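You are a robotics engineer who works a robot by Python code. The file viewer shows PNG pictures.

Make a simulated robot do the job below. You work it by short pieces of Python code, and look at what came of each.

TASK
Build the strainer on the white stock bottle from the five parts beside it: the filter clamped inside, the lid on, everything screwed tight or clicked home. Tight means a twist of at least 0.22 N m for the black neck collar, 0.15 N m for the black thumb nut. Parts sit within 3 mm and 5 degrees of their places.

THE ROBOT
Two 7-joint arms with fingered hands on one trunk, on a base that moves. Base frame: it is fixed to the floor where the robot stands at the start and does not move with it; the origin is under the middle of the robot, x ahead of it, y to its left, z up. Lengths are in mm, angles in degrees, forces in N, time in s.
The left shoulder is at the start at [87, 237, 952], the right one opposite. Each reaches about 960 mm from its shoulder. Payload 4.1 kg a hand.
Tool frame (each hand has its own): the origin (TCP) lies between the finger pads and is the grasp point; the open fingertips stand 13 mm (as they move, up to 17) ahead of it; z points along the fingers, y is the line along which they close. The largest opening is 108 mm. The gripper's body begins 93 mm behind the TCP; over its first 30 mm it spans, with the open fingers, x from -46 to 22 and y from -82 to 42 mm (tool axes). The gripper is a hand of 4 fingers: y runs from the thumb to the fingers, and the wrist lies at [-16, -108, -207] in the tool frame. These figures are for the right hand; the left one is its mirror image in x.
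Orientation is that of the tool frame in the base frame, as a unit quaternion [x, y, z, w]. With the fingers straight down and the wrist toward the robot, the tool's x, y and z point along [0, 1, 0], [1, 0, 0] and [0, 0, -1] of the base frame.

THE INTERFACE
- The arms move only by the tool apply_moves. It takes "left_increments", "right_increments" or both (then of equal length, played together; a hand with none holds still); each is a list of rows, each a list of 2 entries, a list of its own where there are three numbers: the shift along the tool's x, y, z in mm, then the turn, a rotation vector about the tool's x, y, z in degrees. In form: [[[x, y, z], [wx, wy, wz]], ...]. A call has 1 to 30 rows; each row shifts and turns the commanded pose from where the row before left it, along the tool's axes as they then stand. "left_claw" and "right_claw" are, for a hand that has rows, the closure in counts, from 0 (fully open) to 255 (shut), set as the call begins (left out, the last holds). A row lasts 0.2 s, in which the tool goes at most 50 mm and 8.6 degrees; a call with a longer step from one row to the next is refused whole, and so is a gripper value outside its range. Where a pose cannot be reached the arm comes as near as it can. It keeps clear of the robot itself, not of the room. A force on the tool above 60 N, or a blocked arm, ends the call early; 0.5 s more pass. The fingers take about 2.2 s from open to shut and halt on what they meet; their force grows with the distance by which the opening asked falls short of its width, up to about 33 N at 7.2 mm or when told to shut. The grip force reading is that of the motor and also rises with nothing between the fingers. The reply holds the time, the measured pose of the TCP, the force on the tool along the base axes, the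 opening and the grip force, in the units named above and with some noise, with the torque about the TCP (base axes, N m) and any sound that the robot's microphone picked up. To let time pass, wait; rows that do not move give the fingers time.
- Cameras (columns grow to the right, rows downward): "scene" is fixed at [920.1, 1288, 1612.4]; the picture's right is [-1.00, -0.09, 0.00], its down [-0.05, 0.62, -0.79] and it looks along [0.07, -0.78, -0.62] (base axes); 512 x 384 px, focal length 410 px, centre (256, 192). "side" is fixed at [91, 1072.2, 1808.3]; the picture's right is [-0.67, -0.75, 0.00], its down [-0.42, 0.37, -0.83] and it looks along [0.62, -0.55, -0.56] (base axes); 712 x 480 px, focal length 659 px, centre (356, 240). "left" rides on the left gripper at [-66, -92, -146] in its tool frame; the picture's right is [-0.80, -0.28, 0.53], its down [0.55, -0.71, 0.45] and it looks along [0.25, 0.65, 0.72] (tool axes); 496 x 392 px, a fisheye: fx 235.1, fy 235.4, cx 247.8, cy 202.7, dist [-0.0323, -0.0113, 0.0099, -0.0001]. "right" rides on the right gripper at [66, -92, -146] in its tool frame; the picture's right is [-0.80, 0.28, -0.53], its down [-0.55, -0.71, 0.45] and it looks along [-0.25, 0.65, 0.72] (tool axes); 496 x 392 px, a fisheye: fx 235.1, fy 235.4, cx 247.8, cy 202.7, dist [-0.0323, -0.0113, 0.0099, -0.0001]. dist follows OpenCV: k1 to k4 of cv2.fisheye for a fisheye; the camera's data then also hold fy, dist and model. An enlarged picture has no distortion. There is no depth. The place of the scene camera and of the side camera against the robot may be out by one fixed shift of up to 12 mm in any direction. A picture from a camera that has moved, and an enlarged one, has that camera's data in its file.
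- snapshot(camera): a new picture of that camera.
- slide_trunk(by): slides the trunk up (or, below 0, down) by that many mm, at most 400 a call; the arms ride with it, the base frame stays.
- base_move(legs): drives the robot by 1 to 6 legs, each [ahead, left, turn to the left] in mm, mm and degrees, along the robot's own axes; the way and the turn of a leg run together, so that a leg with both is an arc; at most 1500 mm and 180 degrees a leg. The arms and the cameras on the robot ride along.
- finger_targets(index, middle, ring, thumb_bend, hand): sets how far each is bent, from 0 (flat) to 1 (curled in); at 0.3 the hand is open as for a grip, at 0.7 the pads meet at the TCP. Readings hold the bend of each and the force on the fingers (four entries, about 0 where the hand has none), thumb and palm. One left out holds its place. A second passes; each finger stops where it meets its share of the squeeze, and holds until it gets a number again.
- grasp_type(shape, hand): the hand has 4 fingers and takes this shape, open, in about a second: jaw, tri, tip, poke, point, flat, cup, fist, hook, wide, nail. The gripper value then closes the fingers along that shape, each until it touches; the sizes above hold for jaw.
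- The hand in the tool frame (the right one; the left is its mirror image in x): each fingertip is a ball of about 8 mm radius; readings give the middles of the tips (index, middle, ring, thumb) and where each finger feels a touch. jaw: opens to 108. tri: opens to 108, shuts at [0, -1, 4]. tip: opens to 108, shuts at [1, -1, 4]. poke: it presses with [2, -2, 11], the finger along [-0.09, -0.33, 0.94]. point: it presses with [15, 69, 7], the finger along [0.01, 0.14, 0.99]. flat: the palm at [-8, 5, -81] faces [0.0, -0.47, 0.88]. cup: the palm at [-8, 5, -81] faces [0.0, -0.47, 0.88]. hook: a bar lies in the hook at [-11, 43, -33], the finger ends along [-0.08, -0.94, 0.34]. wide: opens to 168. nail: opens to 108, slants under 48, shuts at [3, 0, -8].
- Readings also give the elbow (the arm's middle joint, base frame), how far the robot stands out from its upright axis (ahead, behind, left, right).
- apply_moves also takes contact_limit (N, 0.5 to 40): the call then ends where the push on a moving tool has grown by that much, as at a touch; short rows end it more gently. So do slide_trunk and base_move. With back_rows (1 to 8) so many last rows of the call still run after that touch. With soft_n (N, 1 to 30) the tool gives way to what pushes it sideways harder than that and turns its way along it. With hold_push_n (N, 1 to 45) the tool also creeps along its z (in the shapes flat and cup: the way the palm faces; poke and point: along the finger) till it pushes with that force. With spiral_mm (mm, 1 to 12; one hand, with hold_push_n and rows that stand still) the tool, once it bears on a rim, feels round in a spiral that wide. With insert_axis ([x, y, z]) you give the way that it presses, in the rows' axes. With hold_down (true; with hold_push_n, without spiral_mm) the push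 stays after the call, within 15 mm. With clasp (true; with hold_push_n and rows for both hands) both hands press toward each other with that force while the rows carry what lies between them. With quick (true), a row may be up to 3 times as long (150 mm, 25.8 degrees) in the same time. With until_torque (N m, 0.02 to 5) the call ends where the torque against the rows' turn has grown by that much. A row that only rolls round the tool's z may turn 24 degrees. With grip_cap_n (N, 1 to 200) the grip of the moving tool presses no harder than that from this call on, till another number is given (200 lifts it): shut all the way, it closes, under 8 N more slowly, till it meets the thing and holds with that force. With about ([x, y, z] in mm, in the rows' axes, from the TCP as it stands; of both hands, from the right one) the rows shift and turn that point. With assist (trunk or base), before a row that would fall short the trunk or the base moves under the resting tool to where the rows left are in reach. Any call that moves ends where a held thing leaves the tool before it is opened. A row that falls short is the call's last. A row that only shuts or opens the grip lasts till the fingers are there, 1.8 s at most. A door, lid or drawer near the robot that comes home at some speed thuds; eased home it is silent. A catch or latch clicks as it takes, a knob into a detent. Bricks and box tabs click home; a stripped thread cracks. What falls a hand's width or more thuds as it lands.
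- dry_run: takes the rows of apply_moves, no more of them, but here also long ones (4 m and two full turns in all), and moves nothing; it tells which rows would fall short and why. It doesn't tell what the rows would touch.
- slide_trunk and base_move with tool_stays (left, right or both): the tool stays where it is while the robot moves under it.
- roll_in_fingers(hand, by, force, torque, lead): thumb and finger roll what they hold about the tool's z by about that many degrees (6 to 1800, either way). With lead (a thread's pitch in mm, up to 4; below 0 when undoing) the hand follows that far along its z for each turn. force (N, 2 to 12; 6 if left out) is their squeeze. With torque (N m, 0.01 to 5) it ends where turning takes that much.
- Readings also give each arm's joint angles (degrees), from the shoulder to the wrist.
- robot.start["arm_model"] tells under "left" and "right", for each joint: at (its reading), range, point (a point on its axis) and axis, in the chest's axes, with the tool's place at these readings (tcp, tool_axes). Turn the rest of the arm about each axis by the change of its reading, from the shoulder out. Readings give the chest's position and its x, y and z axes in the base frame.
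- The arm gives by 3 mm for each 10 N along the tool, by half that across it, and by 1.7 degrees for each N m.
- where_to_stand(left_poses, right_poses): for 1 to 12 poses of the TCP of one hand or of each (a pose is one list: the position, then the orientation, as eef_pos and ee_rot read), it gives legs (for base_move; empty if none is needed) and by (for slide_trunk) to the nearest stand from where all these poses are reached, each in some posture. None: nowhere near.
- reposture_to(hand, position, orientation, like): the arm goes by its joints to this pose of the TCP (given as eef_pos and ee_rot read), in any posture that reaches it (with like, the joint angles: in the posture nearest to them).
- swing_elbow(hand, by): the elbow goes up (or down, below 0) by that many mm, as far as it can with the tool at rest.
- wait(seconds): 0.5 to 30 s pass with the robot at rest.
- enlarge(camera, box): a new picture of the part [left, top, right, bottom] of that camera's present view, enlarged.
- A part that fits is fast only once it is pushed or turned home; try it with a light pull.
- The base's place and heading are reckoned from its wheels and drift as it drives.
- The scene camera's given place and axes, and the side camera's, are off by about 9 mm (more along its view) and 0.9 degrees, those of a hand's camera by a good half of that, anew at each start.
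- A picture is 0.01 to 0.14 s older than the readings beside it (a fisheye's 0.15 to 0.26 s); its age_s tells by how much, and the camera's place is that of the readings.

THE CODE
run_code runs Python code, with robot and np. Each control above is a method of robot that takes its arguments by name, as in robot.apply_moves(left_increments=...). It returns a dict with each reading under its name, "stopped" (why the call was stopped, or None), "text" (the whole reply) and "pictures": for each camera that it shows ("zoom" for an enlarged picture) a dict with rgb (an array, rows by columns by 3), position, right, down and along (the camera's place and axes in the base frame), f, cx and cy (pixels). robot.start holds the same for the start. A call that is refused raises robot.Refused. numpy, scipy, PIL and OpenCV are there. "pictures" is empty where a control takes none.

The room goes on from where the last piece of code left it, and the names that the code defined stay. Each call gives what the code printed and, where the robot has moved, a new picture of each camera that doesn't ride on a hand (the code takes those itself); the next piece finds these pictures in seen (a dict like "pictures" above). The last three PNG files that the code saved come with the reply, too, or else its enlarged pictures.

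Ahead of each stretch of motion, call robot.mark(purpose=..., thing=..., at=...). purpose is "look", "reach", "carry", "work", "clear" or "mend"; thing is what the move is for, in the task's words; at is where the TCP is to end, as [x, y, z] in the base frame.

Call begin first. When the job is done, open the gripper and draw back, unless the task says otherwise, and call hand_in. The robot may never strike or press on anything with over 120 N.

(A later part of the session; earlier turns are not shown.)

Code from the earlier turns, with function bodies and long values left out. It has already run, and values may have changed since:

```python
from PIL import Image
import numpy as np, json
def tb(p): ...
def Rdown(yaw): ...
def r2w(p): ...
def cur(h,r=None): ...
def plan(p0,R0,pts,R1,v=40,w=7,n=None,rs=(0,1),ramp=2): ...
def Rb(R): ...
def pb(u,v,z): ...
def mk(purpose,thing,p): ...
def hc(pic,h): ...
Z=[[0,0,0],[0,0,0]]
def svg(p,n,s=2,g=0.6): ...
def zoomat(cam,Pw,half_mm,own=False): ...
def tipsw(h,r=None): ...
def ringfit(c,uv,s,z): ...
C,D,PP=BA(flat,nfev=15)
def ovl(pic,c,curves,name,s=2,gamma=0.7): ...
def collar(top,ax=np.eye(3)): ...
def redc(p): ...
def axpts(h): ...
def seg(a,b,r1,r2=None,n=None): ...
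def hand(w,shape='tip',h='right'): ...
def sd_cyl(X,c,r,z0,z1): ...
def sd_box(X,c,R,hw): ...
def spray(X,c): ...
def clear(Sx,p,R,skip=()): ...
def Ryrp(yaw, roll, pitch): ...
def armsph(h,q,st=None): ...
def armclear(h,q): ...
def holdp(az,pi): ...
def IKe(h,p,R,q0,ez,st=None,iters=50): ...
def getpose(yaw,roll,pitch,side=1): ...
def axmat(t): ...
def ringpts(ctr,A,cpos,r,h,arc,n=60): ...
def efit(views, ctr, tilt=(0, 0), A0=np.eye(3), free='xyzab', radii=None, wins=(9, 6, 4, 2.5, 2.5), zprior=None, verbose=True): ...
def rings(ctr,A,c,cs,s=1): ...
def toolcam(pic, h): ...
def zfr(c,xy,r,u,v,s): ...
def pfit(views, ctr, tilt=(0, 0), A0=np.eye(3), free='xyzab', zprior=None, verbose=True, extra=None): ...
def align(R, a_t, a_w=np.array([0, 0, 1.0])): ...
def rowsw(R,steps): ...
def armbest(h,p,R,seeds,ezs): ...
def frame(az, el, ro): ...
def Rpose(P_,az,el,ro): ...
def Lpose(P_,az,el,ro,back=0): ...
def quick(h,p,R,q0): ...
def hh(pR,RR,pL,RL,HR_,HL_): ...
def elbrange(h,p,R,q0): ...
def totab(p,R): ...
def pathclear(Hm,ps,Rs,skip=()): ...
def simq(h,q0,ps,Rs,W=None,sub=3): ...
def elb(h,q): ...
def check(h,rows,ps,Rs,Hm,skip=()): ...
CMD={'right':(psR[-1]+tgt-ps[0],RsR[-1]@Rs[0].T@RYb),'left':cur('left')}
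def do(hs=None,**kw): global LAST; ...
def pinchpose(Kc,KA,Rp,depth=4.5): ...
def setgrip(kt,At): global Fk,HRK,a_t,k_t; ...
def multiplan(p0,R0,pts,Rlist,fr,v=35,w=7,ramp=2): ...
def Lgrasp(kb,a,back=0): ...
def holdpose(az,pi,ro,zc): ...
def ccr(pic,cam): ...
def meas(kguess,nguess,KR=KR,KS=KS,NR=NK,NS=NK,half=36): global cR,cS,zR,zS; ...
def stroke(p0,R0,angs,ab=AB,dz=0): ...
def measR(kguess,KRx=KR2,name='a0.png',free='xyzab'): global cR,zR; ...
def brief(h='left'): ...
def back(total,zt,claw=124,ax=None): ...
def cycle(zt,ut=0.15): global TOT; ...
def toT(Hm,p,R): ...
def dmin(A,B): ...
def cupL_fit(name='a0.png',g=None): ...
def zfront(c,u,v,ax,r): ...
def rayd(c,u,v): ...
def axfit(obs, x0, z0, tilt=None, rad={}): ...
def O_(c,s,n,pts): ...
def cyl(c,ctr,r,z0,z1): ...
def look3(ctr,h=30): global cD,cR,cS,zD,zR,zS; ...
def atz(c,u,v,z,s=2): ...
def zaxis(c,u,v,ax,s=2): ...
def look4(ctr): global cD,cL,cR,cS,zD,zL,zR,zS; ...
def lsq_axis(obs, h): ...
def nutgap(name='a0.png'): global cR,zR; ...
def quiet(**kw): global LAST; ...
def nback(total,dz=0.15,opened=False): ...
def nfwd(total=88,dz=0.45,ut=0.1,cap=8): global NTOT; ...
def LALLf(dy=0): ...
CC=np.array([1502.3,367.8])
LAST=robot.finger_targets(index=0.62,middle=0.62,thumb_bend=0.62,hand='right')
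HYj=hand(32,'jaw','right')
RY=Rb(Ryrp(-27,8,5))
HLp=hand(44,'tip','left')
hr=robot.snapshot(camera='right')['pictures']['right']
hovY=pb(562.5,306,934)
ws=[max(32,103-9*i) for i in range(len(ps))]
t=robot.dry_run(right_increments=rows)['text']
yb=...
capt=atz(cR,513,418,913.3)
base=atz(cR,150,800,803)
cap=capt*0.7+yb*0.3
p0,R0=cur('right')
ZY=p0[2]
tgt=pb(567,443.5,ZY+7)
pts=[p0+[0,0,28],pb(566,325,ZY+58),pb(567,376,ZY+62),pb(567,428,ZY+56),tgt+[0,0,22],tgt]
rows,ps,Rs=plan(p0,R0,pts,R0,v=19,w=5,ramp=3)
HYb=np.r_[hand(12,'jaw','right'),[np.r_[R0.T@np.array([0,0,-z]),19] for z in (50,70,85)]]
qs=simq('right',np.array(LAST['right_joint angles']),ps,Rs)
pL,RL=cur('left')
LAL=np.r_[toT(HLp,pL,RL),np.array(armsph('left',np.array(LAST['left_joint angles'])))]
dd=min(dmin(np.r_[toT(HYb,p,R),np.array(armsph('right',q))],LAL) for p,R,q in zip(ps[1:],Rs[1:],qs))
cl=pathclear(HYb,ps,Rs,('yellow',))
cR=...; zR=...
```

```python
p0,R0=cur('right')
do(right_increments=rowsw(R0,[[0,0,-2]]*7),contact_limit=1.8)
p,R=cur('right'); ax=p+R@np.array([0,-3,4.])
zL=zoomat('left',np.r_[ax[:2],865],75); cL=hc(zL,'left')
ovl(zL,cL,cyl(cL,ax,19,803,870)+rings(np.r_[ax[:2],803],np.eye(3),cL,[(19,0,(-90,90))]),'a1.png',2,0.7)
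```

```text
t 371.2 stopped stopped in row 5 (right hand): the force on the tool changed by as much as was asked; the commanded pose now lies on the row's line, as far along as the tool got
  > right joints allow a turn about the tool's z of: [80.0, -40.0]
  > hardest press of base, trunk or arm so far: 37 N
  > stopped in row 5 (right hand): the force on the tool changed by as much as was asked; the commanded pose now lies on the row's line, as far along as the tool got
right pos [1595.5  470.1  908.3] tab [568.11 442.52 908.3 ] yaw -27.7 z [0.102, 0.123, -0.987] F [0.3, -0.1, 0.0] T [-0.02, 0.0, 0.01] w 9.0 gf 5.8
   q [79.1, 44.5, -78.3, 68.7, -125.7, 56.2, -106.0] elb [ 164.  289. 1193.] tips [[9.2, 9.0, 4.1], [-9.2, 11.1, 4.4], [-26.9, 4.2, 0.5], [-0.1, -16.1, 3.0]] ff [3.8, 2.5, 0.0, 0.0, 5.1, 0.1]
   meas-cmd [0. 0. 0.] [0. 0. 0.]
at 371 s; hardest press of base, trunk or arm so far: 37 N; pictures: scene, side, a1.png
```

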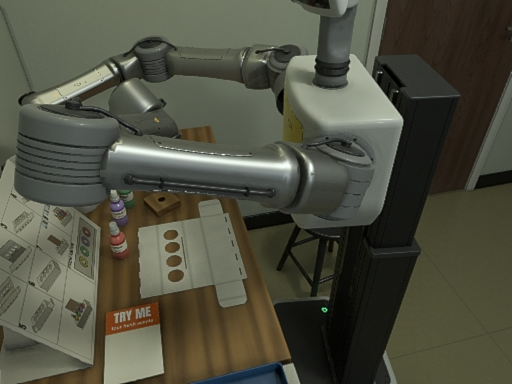

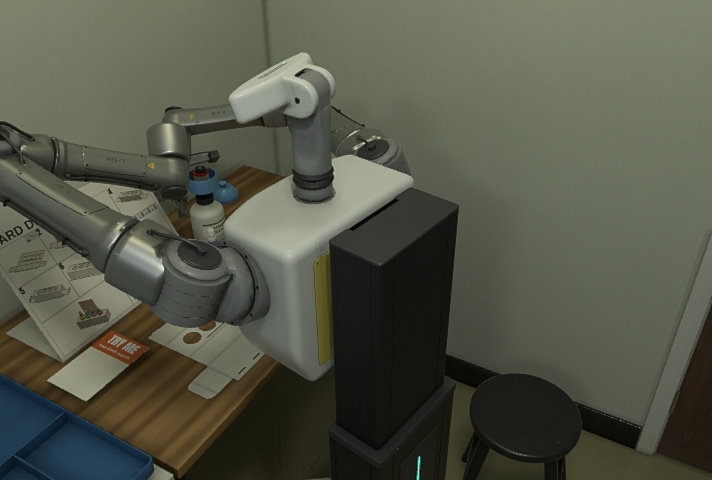

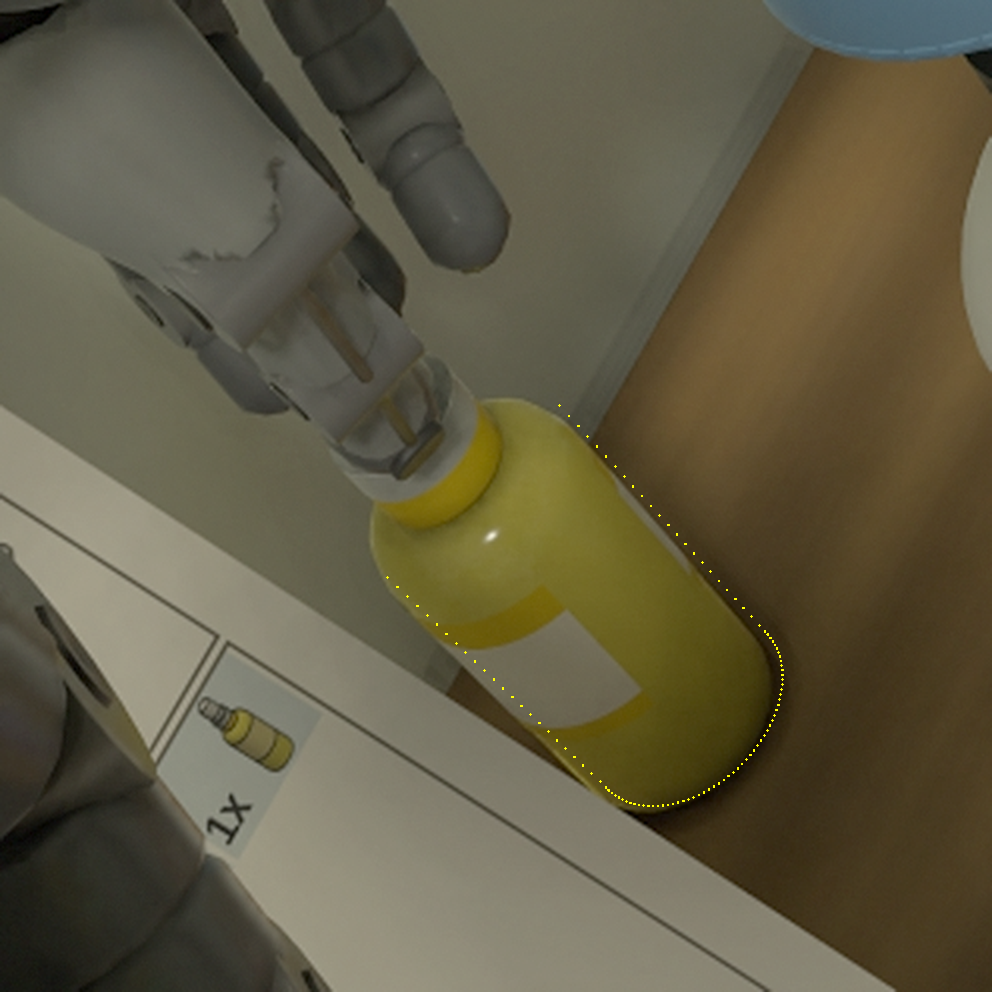

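```python
YB=np.array([566.5,442.5,914.])
p0,R0=cur('right')
lidT=np.array(tb(PP['lid'])); print(lidT)
RLd=Rb(Rdown(-32))
hov=pb(lidT[0],lidT[1],882)
pts=[p0+[0,0,26],pb(567,428,964),pb(565,372,972),pb(556,270,955),pb(545,205,915),hov]
rows,ps,Rs=plan(p0,R0,pts,RLd,v=30,w=5,ramp=3,rs=(0.5,0.92))
H40=hand(40,'jaw','right')
check('right',rows,ps,Rs,H40)
cl=pathclear(H40,ps,Rs,('yellow',)); print(cl,[round(clear(H40,*totab(p,R))['yellow']) for p,R in zip(ps,Rs)][:7])
if 'every row' in robot.dry_run(right_increments=rows)['text'] and min(cl.get(k,99) for k in('cup','wall','poster'))>=13:
    mk('reach','blue lid',pb(lidT[0],lidT[1],851))
    do(right_increments=[Z]+rows,right_claw=163)
    lid=pb(lidT[0],lidT[1],851)
    zR=zoomat('right',lid-[0,0,15],62); cR=hc(zR,'right'); p,R=cur('right'); tp=np.array(LAST['right_fingertips'])
    ovl(zR,cR,rings(lid,np.eye(3),cR,[(12,0,(0,360)),(12,-12,(-90,90)),(43,-48.5,(-120,120))])+[np.array([p+R@t for t in tp])],'a0.png',2,0.7)
    hl=robot.snapshot(camera='left')['pictures']['left']; svg(hl,'a1.png',2,0.7)
```

```text
[544.12 196.62 850.96]
right 14 rows; hand {'wall': 16, 'poster': 23, 'yellow': 9, 'lid': 19, 'cup': 21} arm ('cup', 76) margin 31 q [  72.   53.  -76.   46. -108.   49. -141.] elb [ 118.  229. 1172.] | every row is in reach
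{'wall': 16, 'poster': 23, 'lid': 19, 'cup': 21} [9, 9, 10, 23, 42, 60, 81]
t 376.3 stopped None
  > right joints allow a turn about the tool's z of: [50.0, -10.0]
  > hardest press of base, trunk or arm so far: 37 N
right pos [1654.1  230.1  881.2] tab [543.17 196.74 881.2 ] yaw -32.3 z [0.0, 0.0, -1.0] F [0.2, 0.7, -0.5] T [0.0, -0.05, 0.0] w 37.1 gf 0.0
   q [71.9, 53.3, -76.0, 46.3, -108.3, 48.4, -140.5] elb [ 115.  232. 1172.] tips [[8.3, 27.2, 4.8], [-9.4, 27.1, 4.4], [-27.7, 28.2, -0.4], [-1.5, -28.1, 2.8]] ff [0.0, 0.0, 0.1, 0.0, 0.0, 0.1]
   meas-cmd [-0.93 -0.21 -0.8 ] [ 0.   -0.   -0.27]
at 376 s; hardest press of base, trunk or arm so far: 37 N; pictures: scene, side, a0.png, a1.png
```

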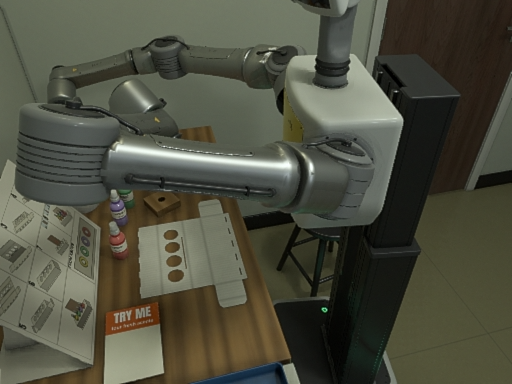

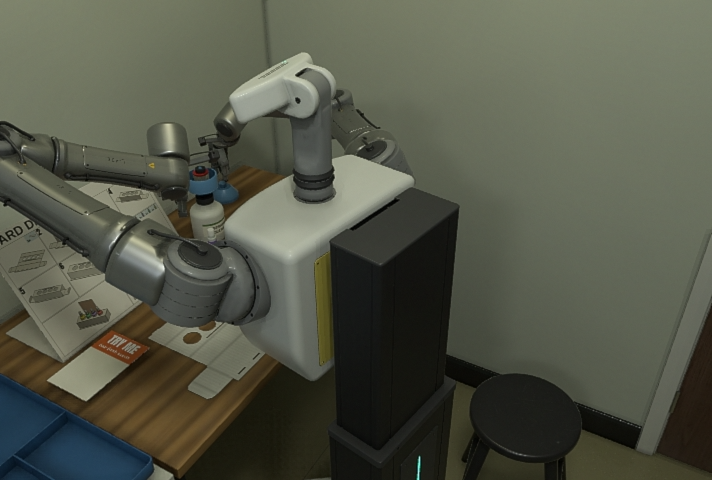

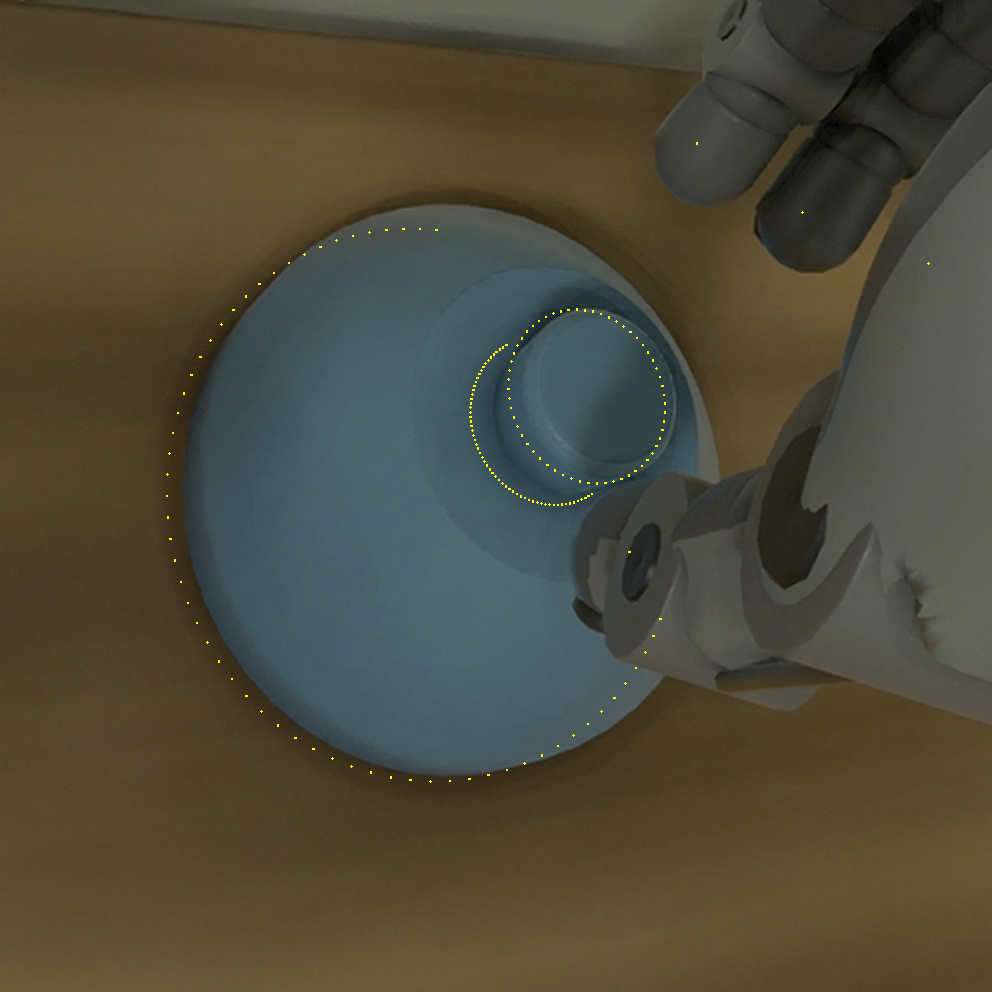

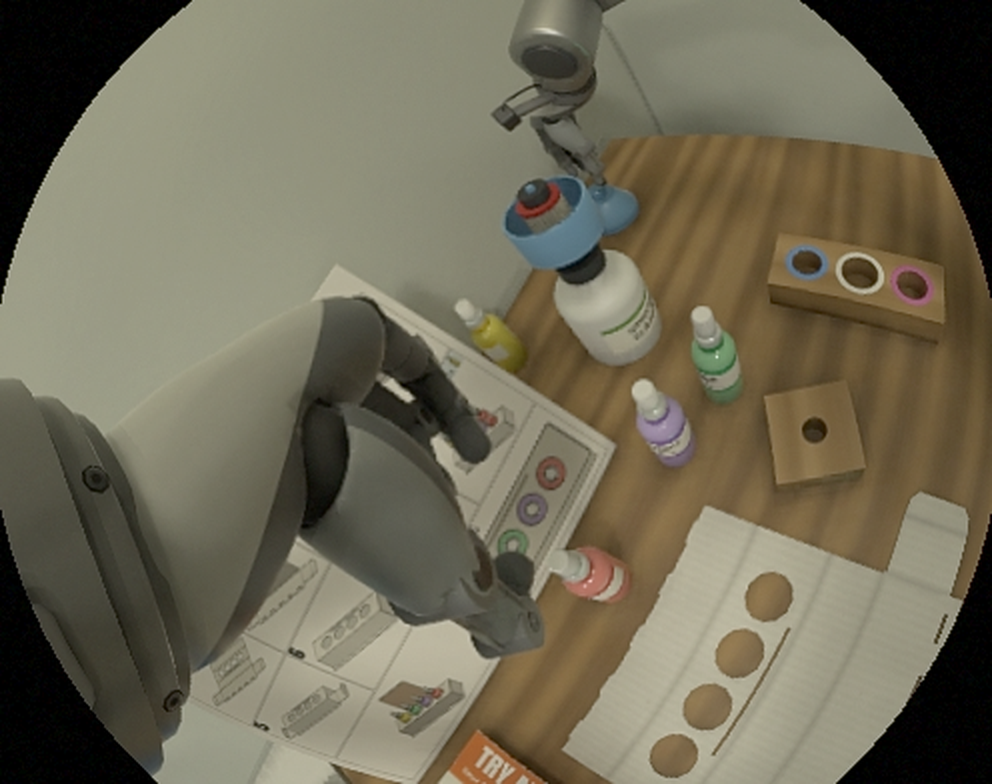

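```python
kt_=atz(cR,605,387,851); print(kt_,lid)
# circles by picked points on known planes
def cfit(c,pts,z,s=2):
    P=np.array([atz(c,u,v,z,s)[:2] for u,v in pts]); A=np.c_[2*P,np.ones(len(P))]; b=(P**2).sum(1)
    x=np.linalg.lstsq(A,b,rcond=None)[0]; return np.round(x[:2],2),round(np.sqrt(x[2]+x[:2]@x[:2]),2)
base=[(183,480),(190,545),(225,640),(300,728),(380,768),(450,777),(520,766),(590,738)]
flat=[(413,400),(430,330),(480,280),(540,266),(600,282),(660,340),(697,440),(440,500),(500,562),(555,581)]
for z in (802.5,): print('base',cfit(cR,base,z))
for z in (838,839,840,841): print('flat',z,cfit(cR,flat,z))
ktop=[(538,380),(555,330),(595,314),(640,332),(670,375),(672,420),(650,454),(615,463),(570,443)]
for z in (850,851,852): print('knob',z,cfit(cR,ktop,z))
```

```text
[1656.83  228.08  851.  ] [1655.03  230.31  851.  ]
base (array([1656.71,  227.63]), np.float64(43.82))
flat 838 (array([1656.31,  228.19]), np.float64(22.59))
flat 839 (array([1655.87,  228.63]), np.float64(22.47))
flat 840 (array([1655.44,  229.06]), np.float64(22.35))
flat 841 (array([1655.01,  229.5 ]), np.float64(22.24))
knob 850 (array([1657.41,  227.19]), np.float64(10.55))
knob 851 (array([1656.94,  227.66]), np.float64(10.49))
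knob 852 (array([1656.47,  228.14]), np.float64(10.44))
at 376 s; hardest press of base, trunk or arm so far: 37 N; pictures: none, as the robot has not moved
```

```python
LID=np.array([1656.6,227.8])
p0,R0=cur('right')
tgt=np.r_[LID-(R0@np.array([-0.2,-2.2,0]))[:2],851.3]
rows,ps,Rs=plan(p0,R0,[np.r_[tgt[:2],866],tgt],R0,n=4)
print(robot.dry_run(right_increments=rows)['text'][:60],tgt-p0)
do(right_increments=rows)
if abs(LAST['right_contact_force'][2])<3:
    do(right_increments=[Z,Z],right_claw=255,grip_cap_n=8)
    if LAST['right_finger_force']<6: do(right_increments=[Z,Z],right_claw=255)
    print(LAST['right_touch'])
zR=zoomat('right',np.r_[LID,832],58); cR=hc(zR,'right'); p,R=cur('right'); tp=np.array(LAST['right_fingertips'])
ovl(zR,cR,rings(np.r_[LID,851.3],np.eye(3),cR,[(10.5,0,(0,360)),(22.6,-13.5,(0,360)),(43.8,-48.8,(-120,120))])+[np.array([p+R@t for t in tp])],'a0.png',2,0.7)
```

```text
every row is in reach
right fingertips at the last pose, as  [  4.69  -2.59 -29.9 ]
t 377.6 stopped None
  > right joints allow a turn about the tool's z of: [50.0, -10.0]
  > hardest press of base, trunk or arm so far: 37 N
right pos [1660.   228.2  851.5] tab [548.09 192.97 851.5 ] yaw -32.3 z [0.0, 0.0, -1.0] F [0.0, 0.0, 0.6] T [0.01, -0.01, 0.01] w 37.1 gf 0.0
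   q [69.9, 50.5, -75.8, 41.6, -107.9, 45.5, -142.6] elb [ 124.  244. 1154.] tips [[8.3, 27.2, 4.8], [-9.4, 27.1, 4.4], [-27.7, 28.2, -0.4], [-1.5, -28.1, 2.8]] ff [0.0, 0.0, 0.0, 0.1, 0.0, 0.0]
   meas-cmd [ 0.27  0.46 -0.6 ] [ 0.   -0.   -0.27]
t 379.1 stopped None
  > right joints allow a turn about the tool's z of: [50.0, -10.0]
  > hardest press of base, trunk or arm so far: 37 N
right pos [1659.8  228.   851.8] tab [547.84 192.85 851.8 ] yaw -32.3 z [0.002, 0.001, -1.0] F [0.8, 0.4, 0.3] T [0.0, -0.01, 0.02] w 13.2 gf 5.9
   q [69.9, 50.6, -75.8, 41.8, -107.9, 45.5, -142.4] elb [ 124.  244. 1154.] tips [[9.2, 14.3, 4.9], [-9.9, 13.4, 4.2], [-26.9, 7.0, 1.0], [-0.7, -19.4, 3.2]] ff [5.3, 1.2, 0.0, 0.0, 6.4, 0.1]
   meas-cmd [ 0.07  0.26 -0.3 ] [ 0.07 -0.09 -0.27]
t 379.6 stopped None
  > right joints allow a turn about the tool's z of: [50.0, -10.0]
  > hardest press of base, trunk or arm so far: 37 N
right pos [1659.8  228.   851.5] tab [547.84 192.85 851.5 ] yaw -32.3 z [0.0, 0.0, -1.0] F [-1.1, -0.8, 1.1] T [-0.02, 0.02, 0.03] w 11.8 gf 5.5
   q [69.9, 50.6, -75.8, 41.8, -107.9, 45.5, -142.5] elb [ 124.  244. 1154.] tips [[9.9, 13.4, 5.2], [-10.5, 12.5, 4.9], [-26.0, 6.0, 1.0], [-0.6, -19.1, 4.5]] ff [5.0, 1.6, 0.0, 0.0, 6.3, 0.0]
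   meas-cmd [ 0.07  0.26 -0.6 ] [ 0.   -0.   -0.27]
[[7.9, 8.2, 3.5], [-6.4, 8.4, 4.7], None, [-0.2, -12.6, 2.5]]
at 380 s; hardest press of base, trunk or arm so far: 37 N; pictures: scene, side, a0.png
```

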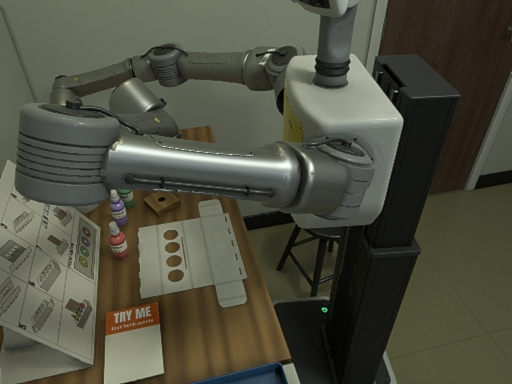

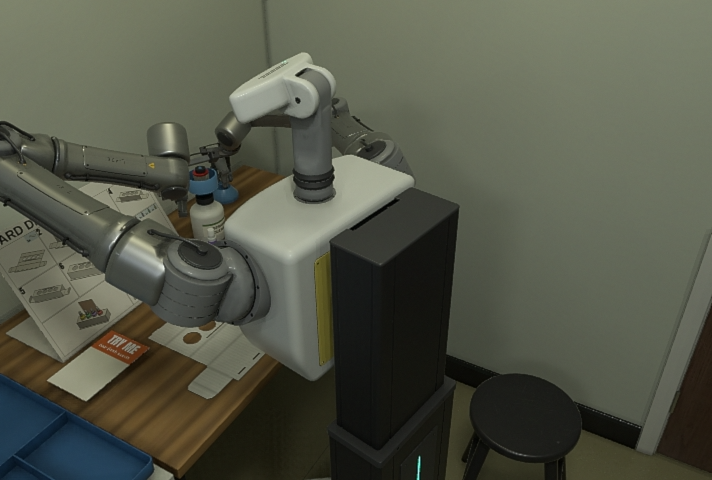

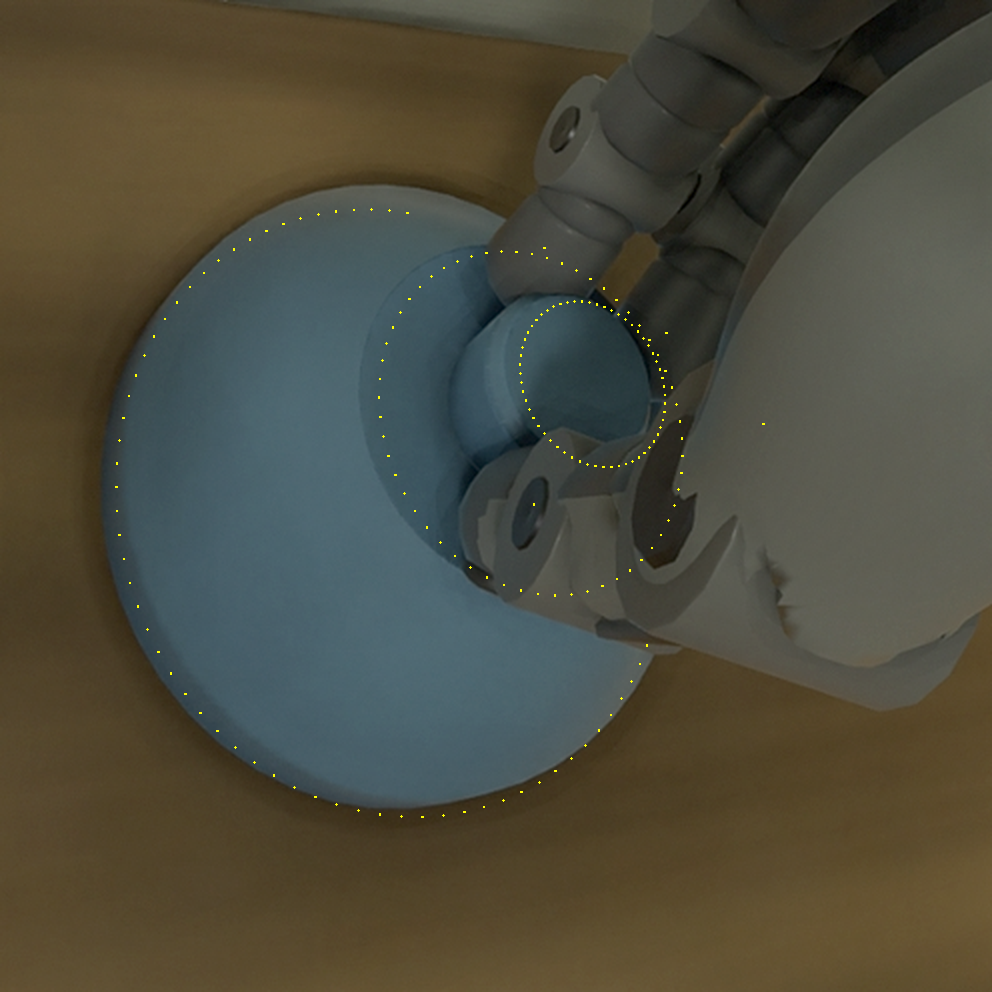

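```python
RIM=[(39.3,0,(0,360)),(36.6,0,(0,360))]
g=np.r_[CC,990.2]
zL=zoomat('left',g,55); cL=hc(zL,'left')
zD=zoomat('side',r2w(g),62); cD=ccr(zD,'side')
rim,Ar=efit([(zL,cL,RIM),(zD,cD,RIM)],g,free='xyzab',wins=(14,10,8,6,4,2.5))[:2]
ovl(zL,cL,rings(rim,Ar,cL,RIM),'a1.png',2,0.7); ovl(zD,cD,rings(rim,Ar,cD,RIM),'a2.png',1.5,0.7)
p0,R0=cur('right')
LT=np.array([1.0,-2.0,49.0])
Rn=Rb(Rdown(-30))
tgt=np.r_[rim[:2],rim[2]+11]-Rn@LT
pts=[p0+[0,0,40],pb(535,215,1000),pb(495,290,1092),pb(452,368,1098),tgt+[0,0,18],tgt]
rows,ps,Rs=plan(p0,R0,pts,Rn,v=30,w=5,ramp=3)
lidS=np.array([[1+35*np.cos(a),-2+35*np.sin(a),40,9] for a in np.arange(0,6.28,0.25)]+[[1+22*np.cos(a),-2+22*np.sin(a),25,9] for a in np.arange(0,6.28,0.4)])
HLid=np.r_[hand(14,'jaw','right'),lidS]
check('right',rows,ps,Rs,HLid,skip=('lid',))
print([round(clear(HLid,*totab(p,R))['cup']) for p,R in zip(ps,Rs)])
qs=simq('right',np.array(LAST['right_joint angles']),ps,Rs)
print('to left',min(dmin(np.r_[toT(HLid,p,R),np.array(armsph('right',q))],LAL) for p,R,q in zip(ps[1:],Rs[1:],qs)))
```

```text
fit [1490.67  374.94  996.72    0.74    3.05    1.  ] med 0.22
right 17 rows; hand {'wall': 28, 'table': 0, 'cup': 0} arm ('cup', 65) margin 29 q [  90.   65.  -77.   93. -112.   77. -109.] elb [  83.  209. 1293.] | every row is in reach
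[33, 35, 40, 53, 72, 88, 98, 85, 70, 54, 44, 42, 32, 32, 29, 17, 4, 0]
to left 93.88144252222179
at 380 s; hardest press of base, trunk or arm so far: 37 N; pictures: scene, side, a1.png, a2.png
```

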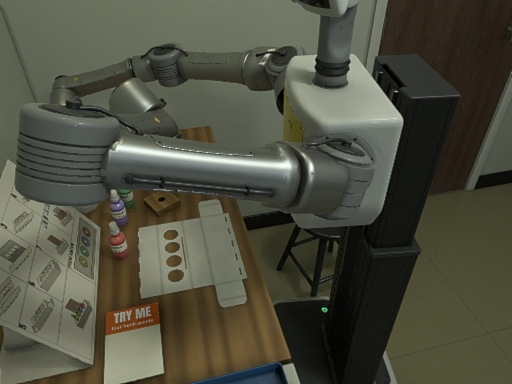

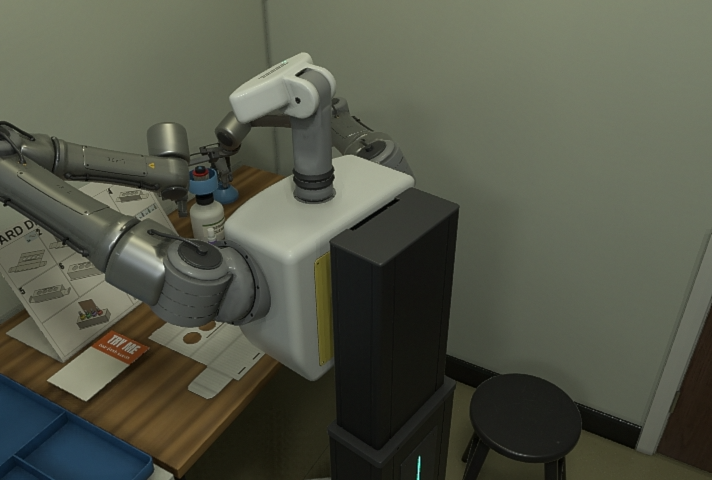

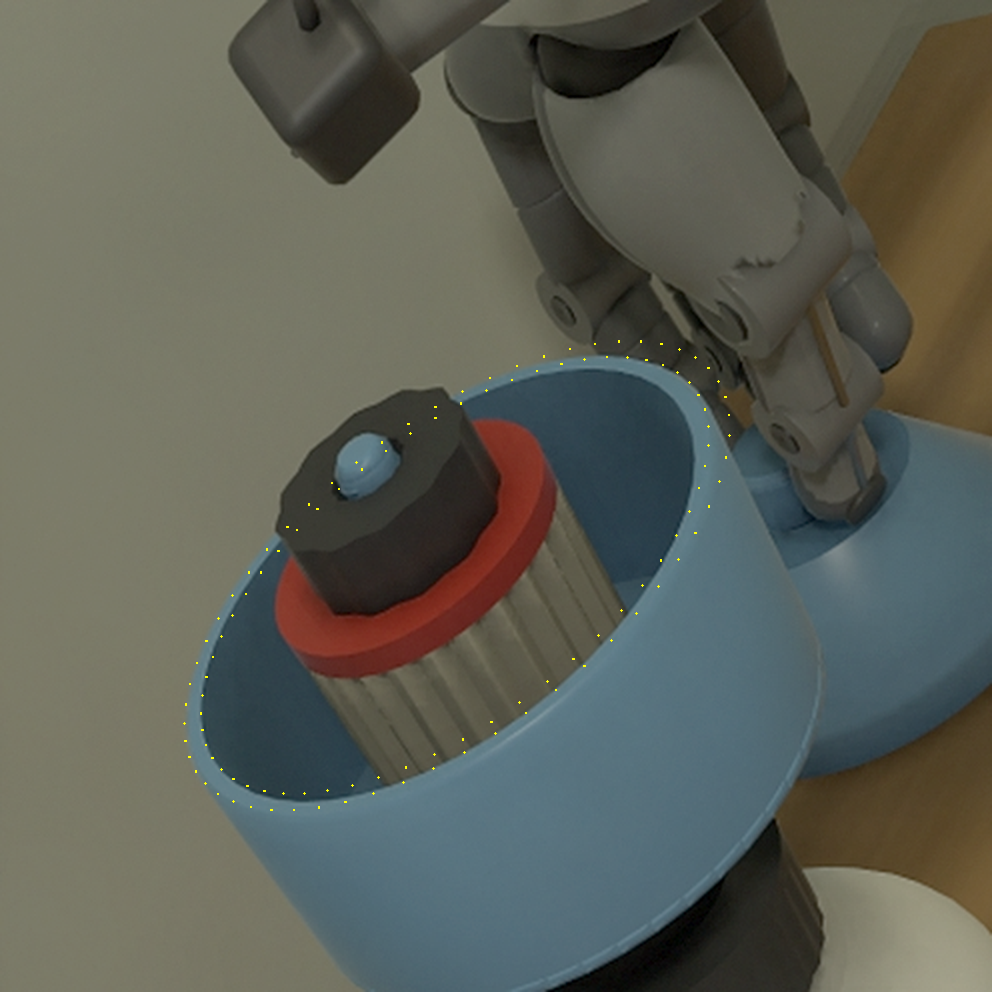

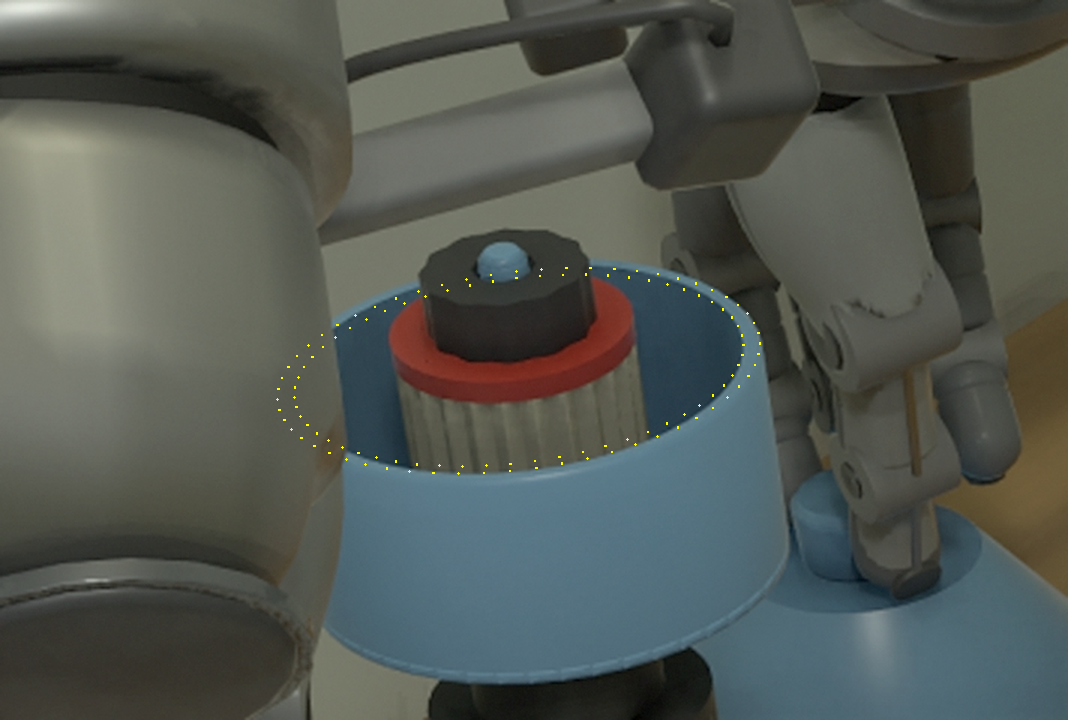

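```python
cHR=hc(hr,'right')
RA=[(39.3,0,(-40,125)),(36.6,0,(-40,125))]
rL=efit([(zL,cL,[(39.3,0,(-130,130)),(36.6,0,(-130,130))])],g,free='xy',wins=(14,10,8,6,4,2.5))[0]
rD=efit([(zD,cD,RA)],g,free='xy',wins=(14,10,8,6,4,2.5))[0]
rR=efit([(hr,cHR,RIM)],g,free='xy',wins=(4,3,2,1.5))[0]
ovl(zL,cL,rings(rL,np.eye(3),cL,RIM),'a1.png',2,0.7); ovl(zD,cD,rings(rD,np.eye(3),cD,RIM),'a2.png',1.5,0.7)
ovl(hr,cHR,rings(rR,np.eye(3),cHR,RIM),'a0.png',5,0.7)
im=Image.open('a0.png').crop((200,1150,900,1850)); im.save('a0.png')
```

```text
fit [1502.04  369.94  990.2     0.      0.      1.  ] med 0.31
fit [1502.5   369.08  990.2     0.      0.      1.  ] med 0.26
fit [1503.24  368.48  990.2     0.      0.      1.  ] med 0.13
at 380 s; hardest press of base, trunk or arm so far: 37 N; pictures: a1.png, a2.png, a0.png
```

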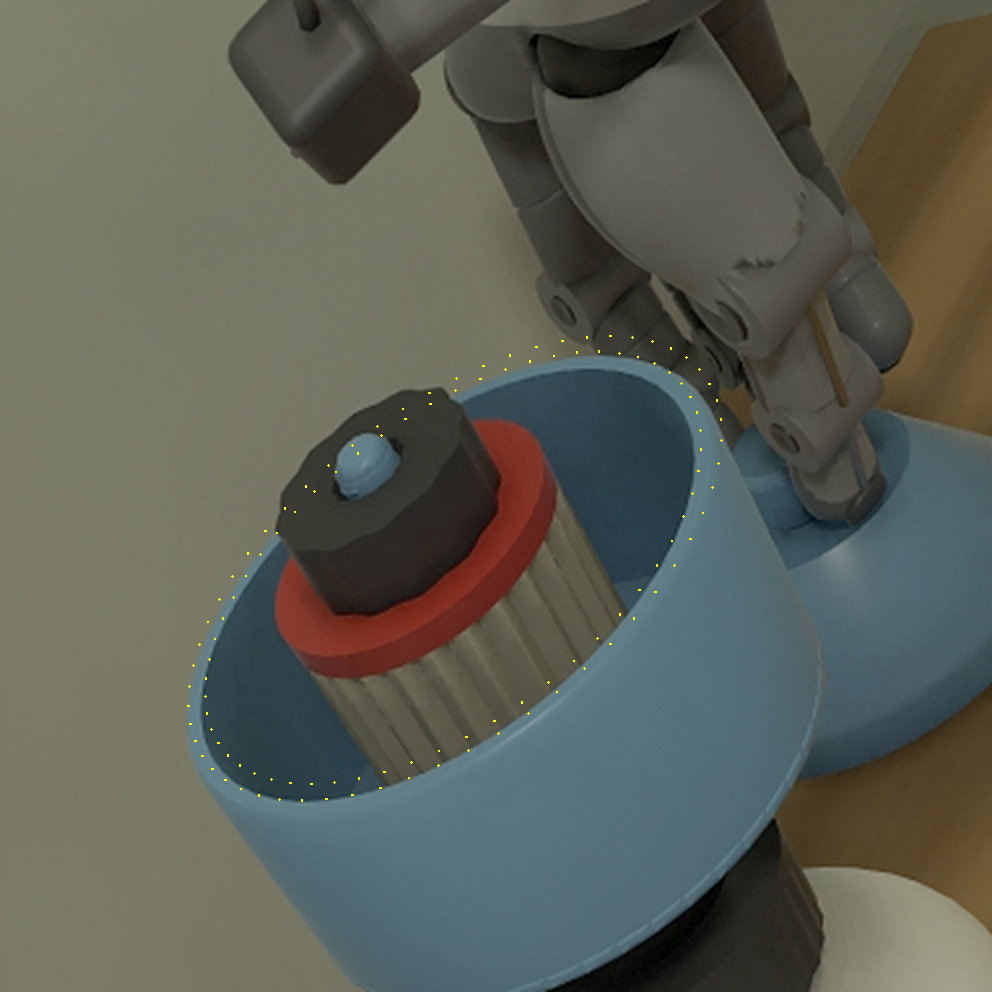

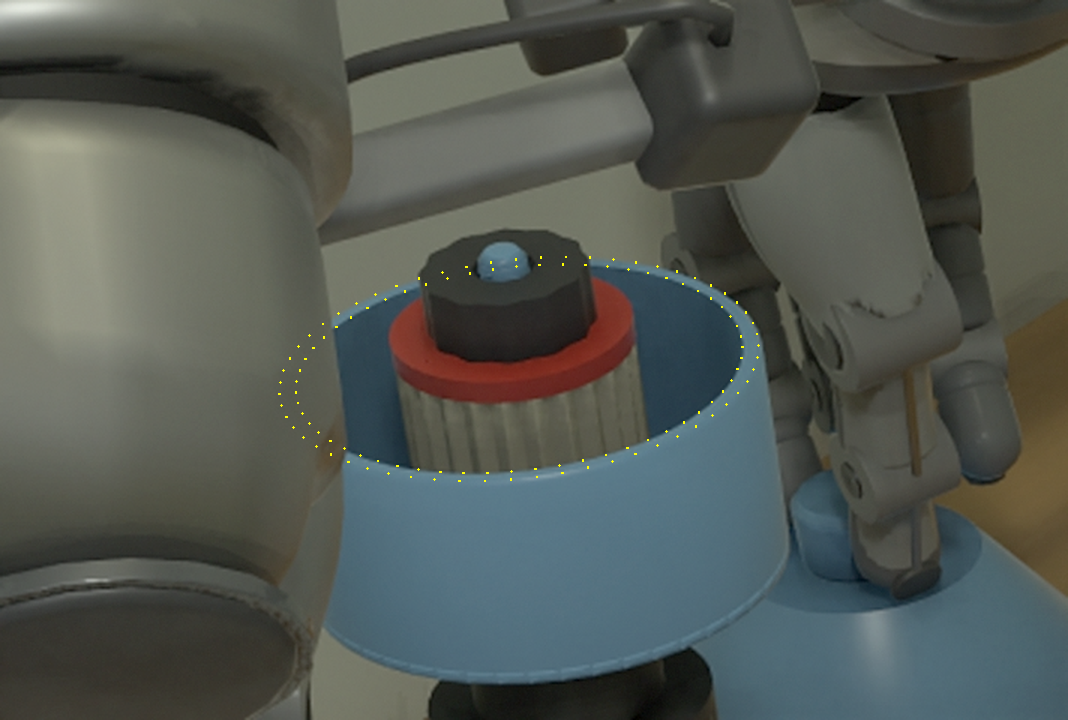

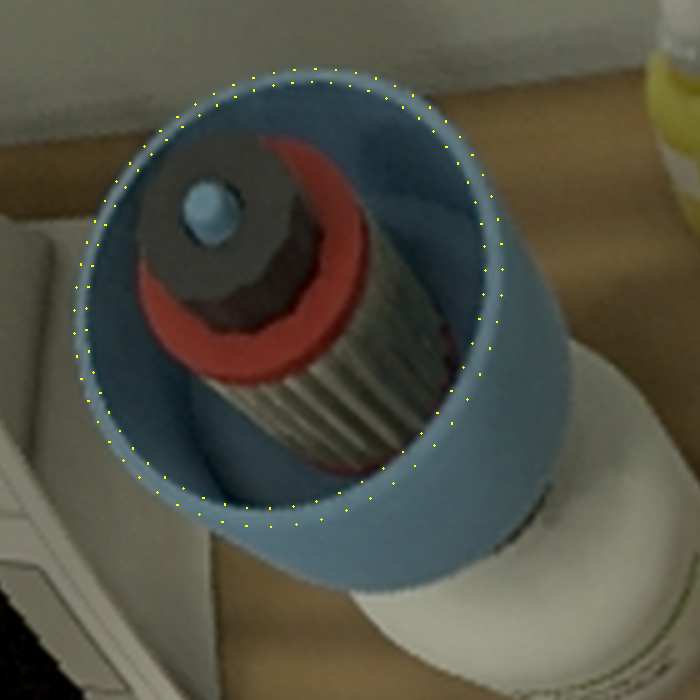

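```python
rim=np.array([1502.9,368.7,990.2])
p0,R0=cur('right')
tgt=np.r_[rim[:2],rim[2]+12]-Rn@LT
pts=[p0+[0,0,40],pb(535,215,1000),pb(497,290,1092),pb(452,366,1098),tgt+[0,0,18],tgt]
rows,ps,Rs=plan(p0,R0,pts,Rn,v=28,w=5,ramp=3)
print([round(clear(HLid,*totab(p,R))['cup']) for p,R in zip(ps,Rs)])
if 'every row' in robot.dry_run(right_increments=rows)['text']:
    mk('carry','blue lid',tgt-[0,0,18])
    do(right_increments=rows)
    print(LAST['right_touch'])
    def looklid():
        global zR,cR,zL,cL,zD,cD
        zR=zoomat('right',rim+[0,0,8],60); cR=hc(zR,'right'); svg(zR,'a0.png',2,0.7)
        zL=zoomat('left',rim+[0,0,10],62); cL=hc(zL,'left'); svg(zL,'a1.png',2,0.7)
        zD=zoomat('side',r2w(rim+[0,0,10]),70); cD=ccr(zD,'side'); svg(zD,'a2.png',1.5,0.7)
    looklid()
```

```text
[33, 35, 40, 51, 69, 83, 100, 91, 79, 64, 51, 43, 41, 32, 32, 24, 16, 11, 7]
t 383.7 stopped None
  > right joints allow a turn about the tool's z of: [130.0, -40.0]
  > hardest press of base, trunk or arm so far: 37 N
right pos [1502.   367.  1051.7] tab [ 445.54  376.58 1051.7 ] yaw -30.0 z [0.0, 0.003, -1.0] F [0.6, -0.3, 0.0] T [-0.02, 0.0, 0.0] w 12.0 gf 8.1
   q [88.7, 64.9, -76.4, 91.3, -112.8, 75.5, -110.5] elb [  81.  212. 1289.] tips [[9.1, 14.7, 5.6], [-9.8, 13.3, 4.9], [-26.0, 6.0, 1.0], [-0.8, -19.8, 2.8]] ff [7.8, 2.0, 0.1, 0.1, 8.8, 0.0]
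   meas-cmd [-1.97  0.63 -0.1 ] [ 0.16 -0.01 -0.24]
[[6.9, 9.2, 4.3], [-5.9, 7.4, 3.4], None, [-1.3, -13.0, 2.6]]
at 384 s; hardest press of base, trunk or arm so far: 37 N; pictures: scene, side, a0.png, a1.png, a2.png
```

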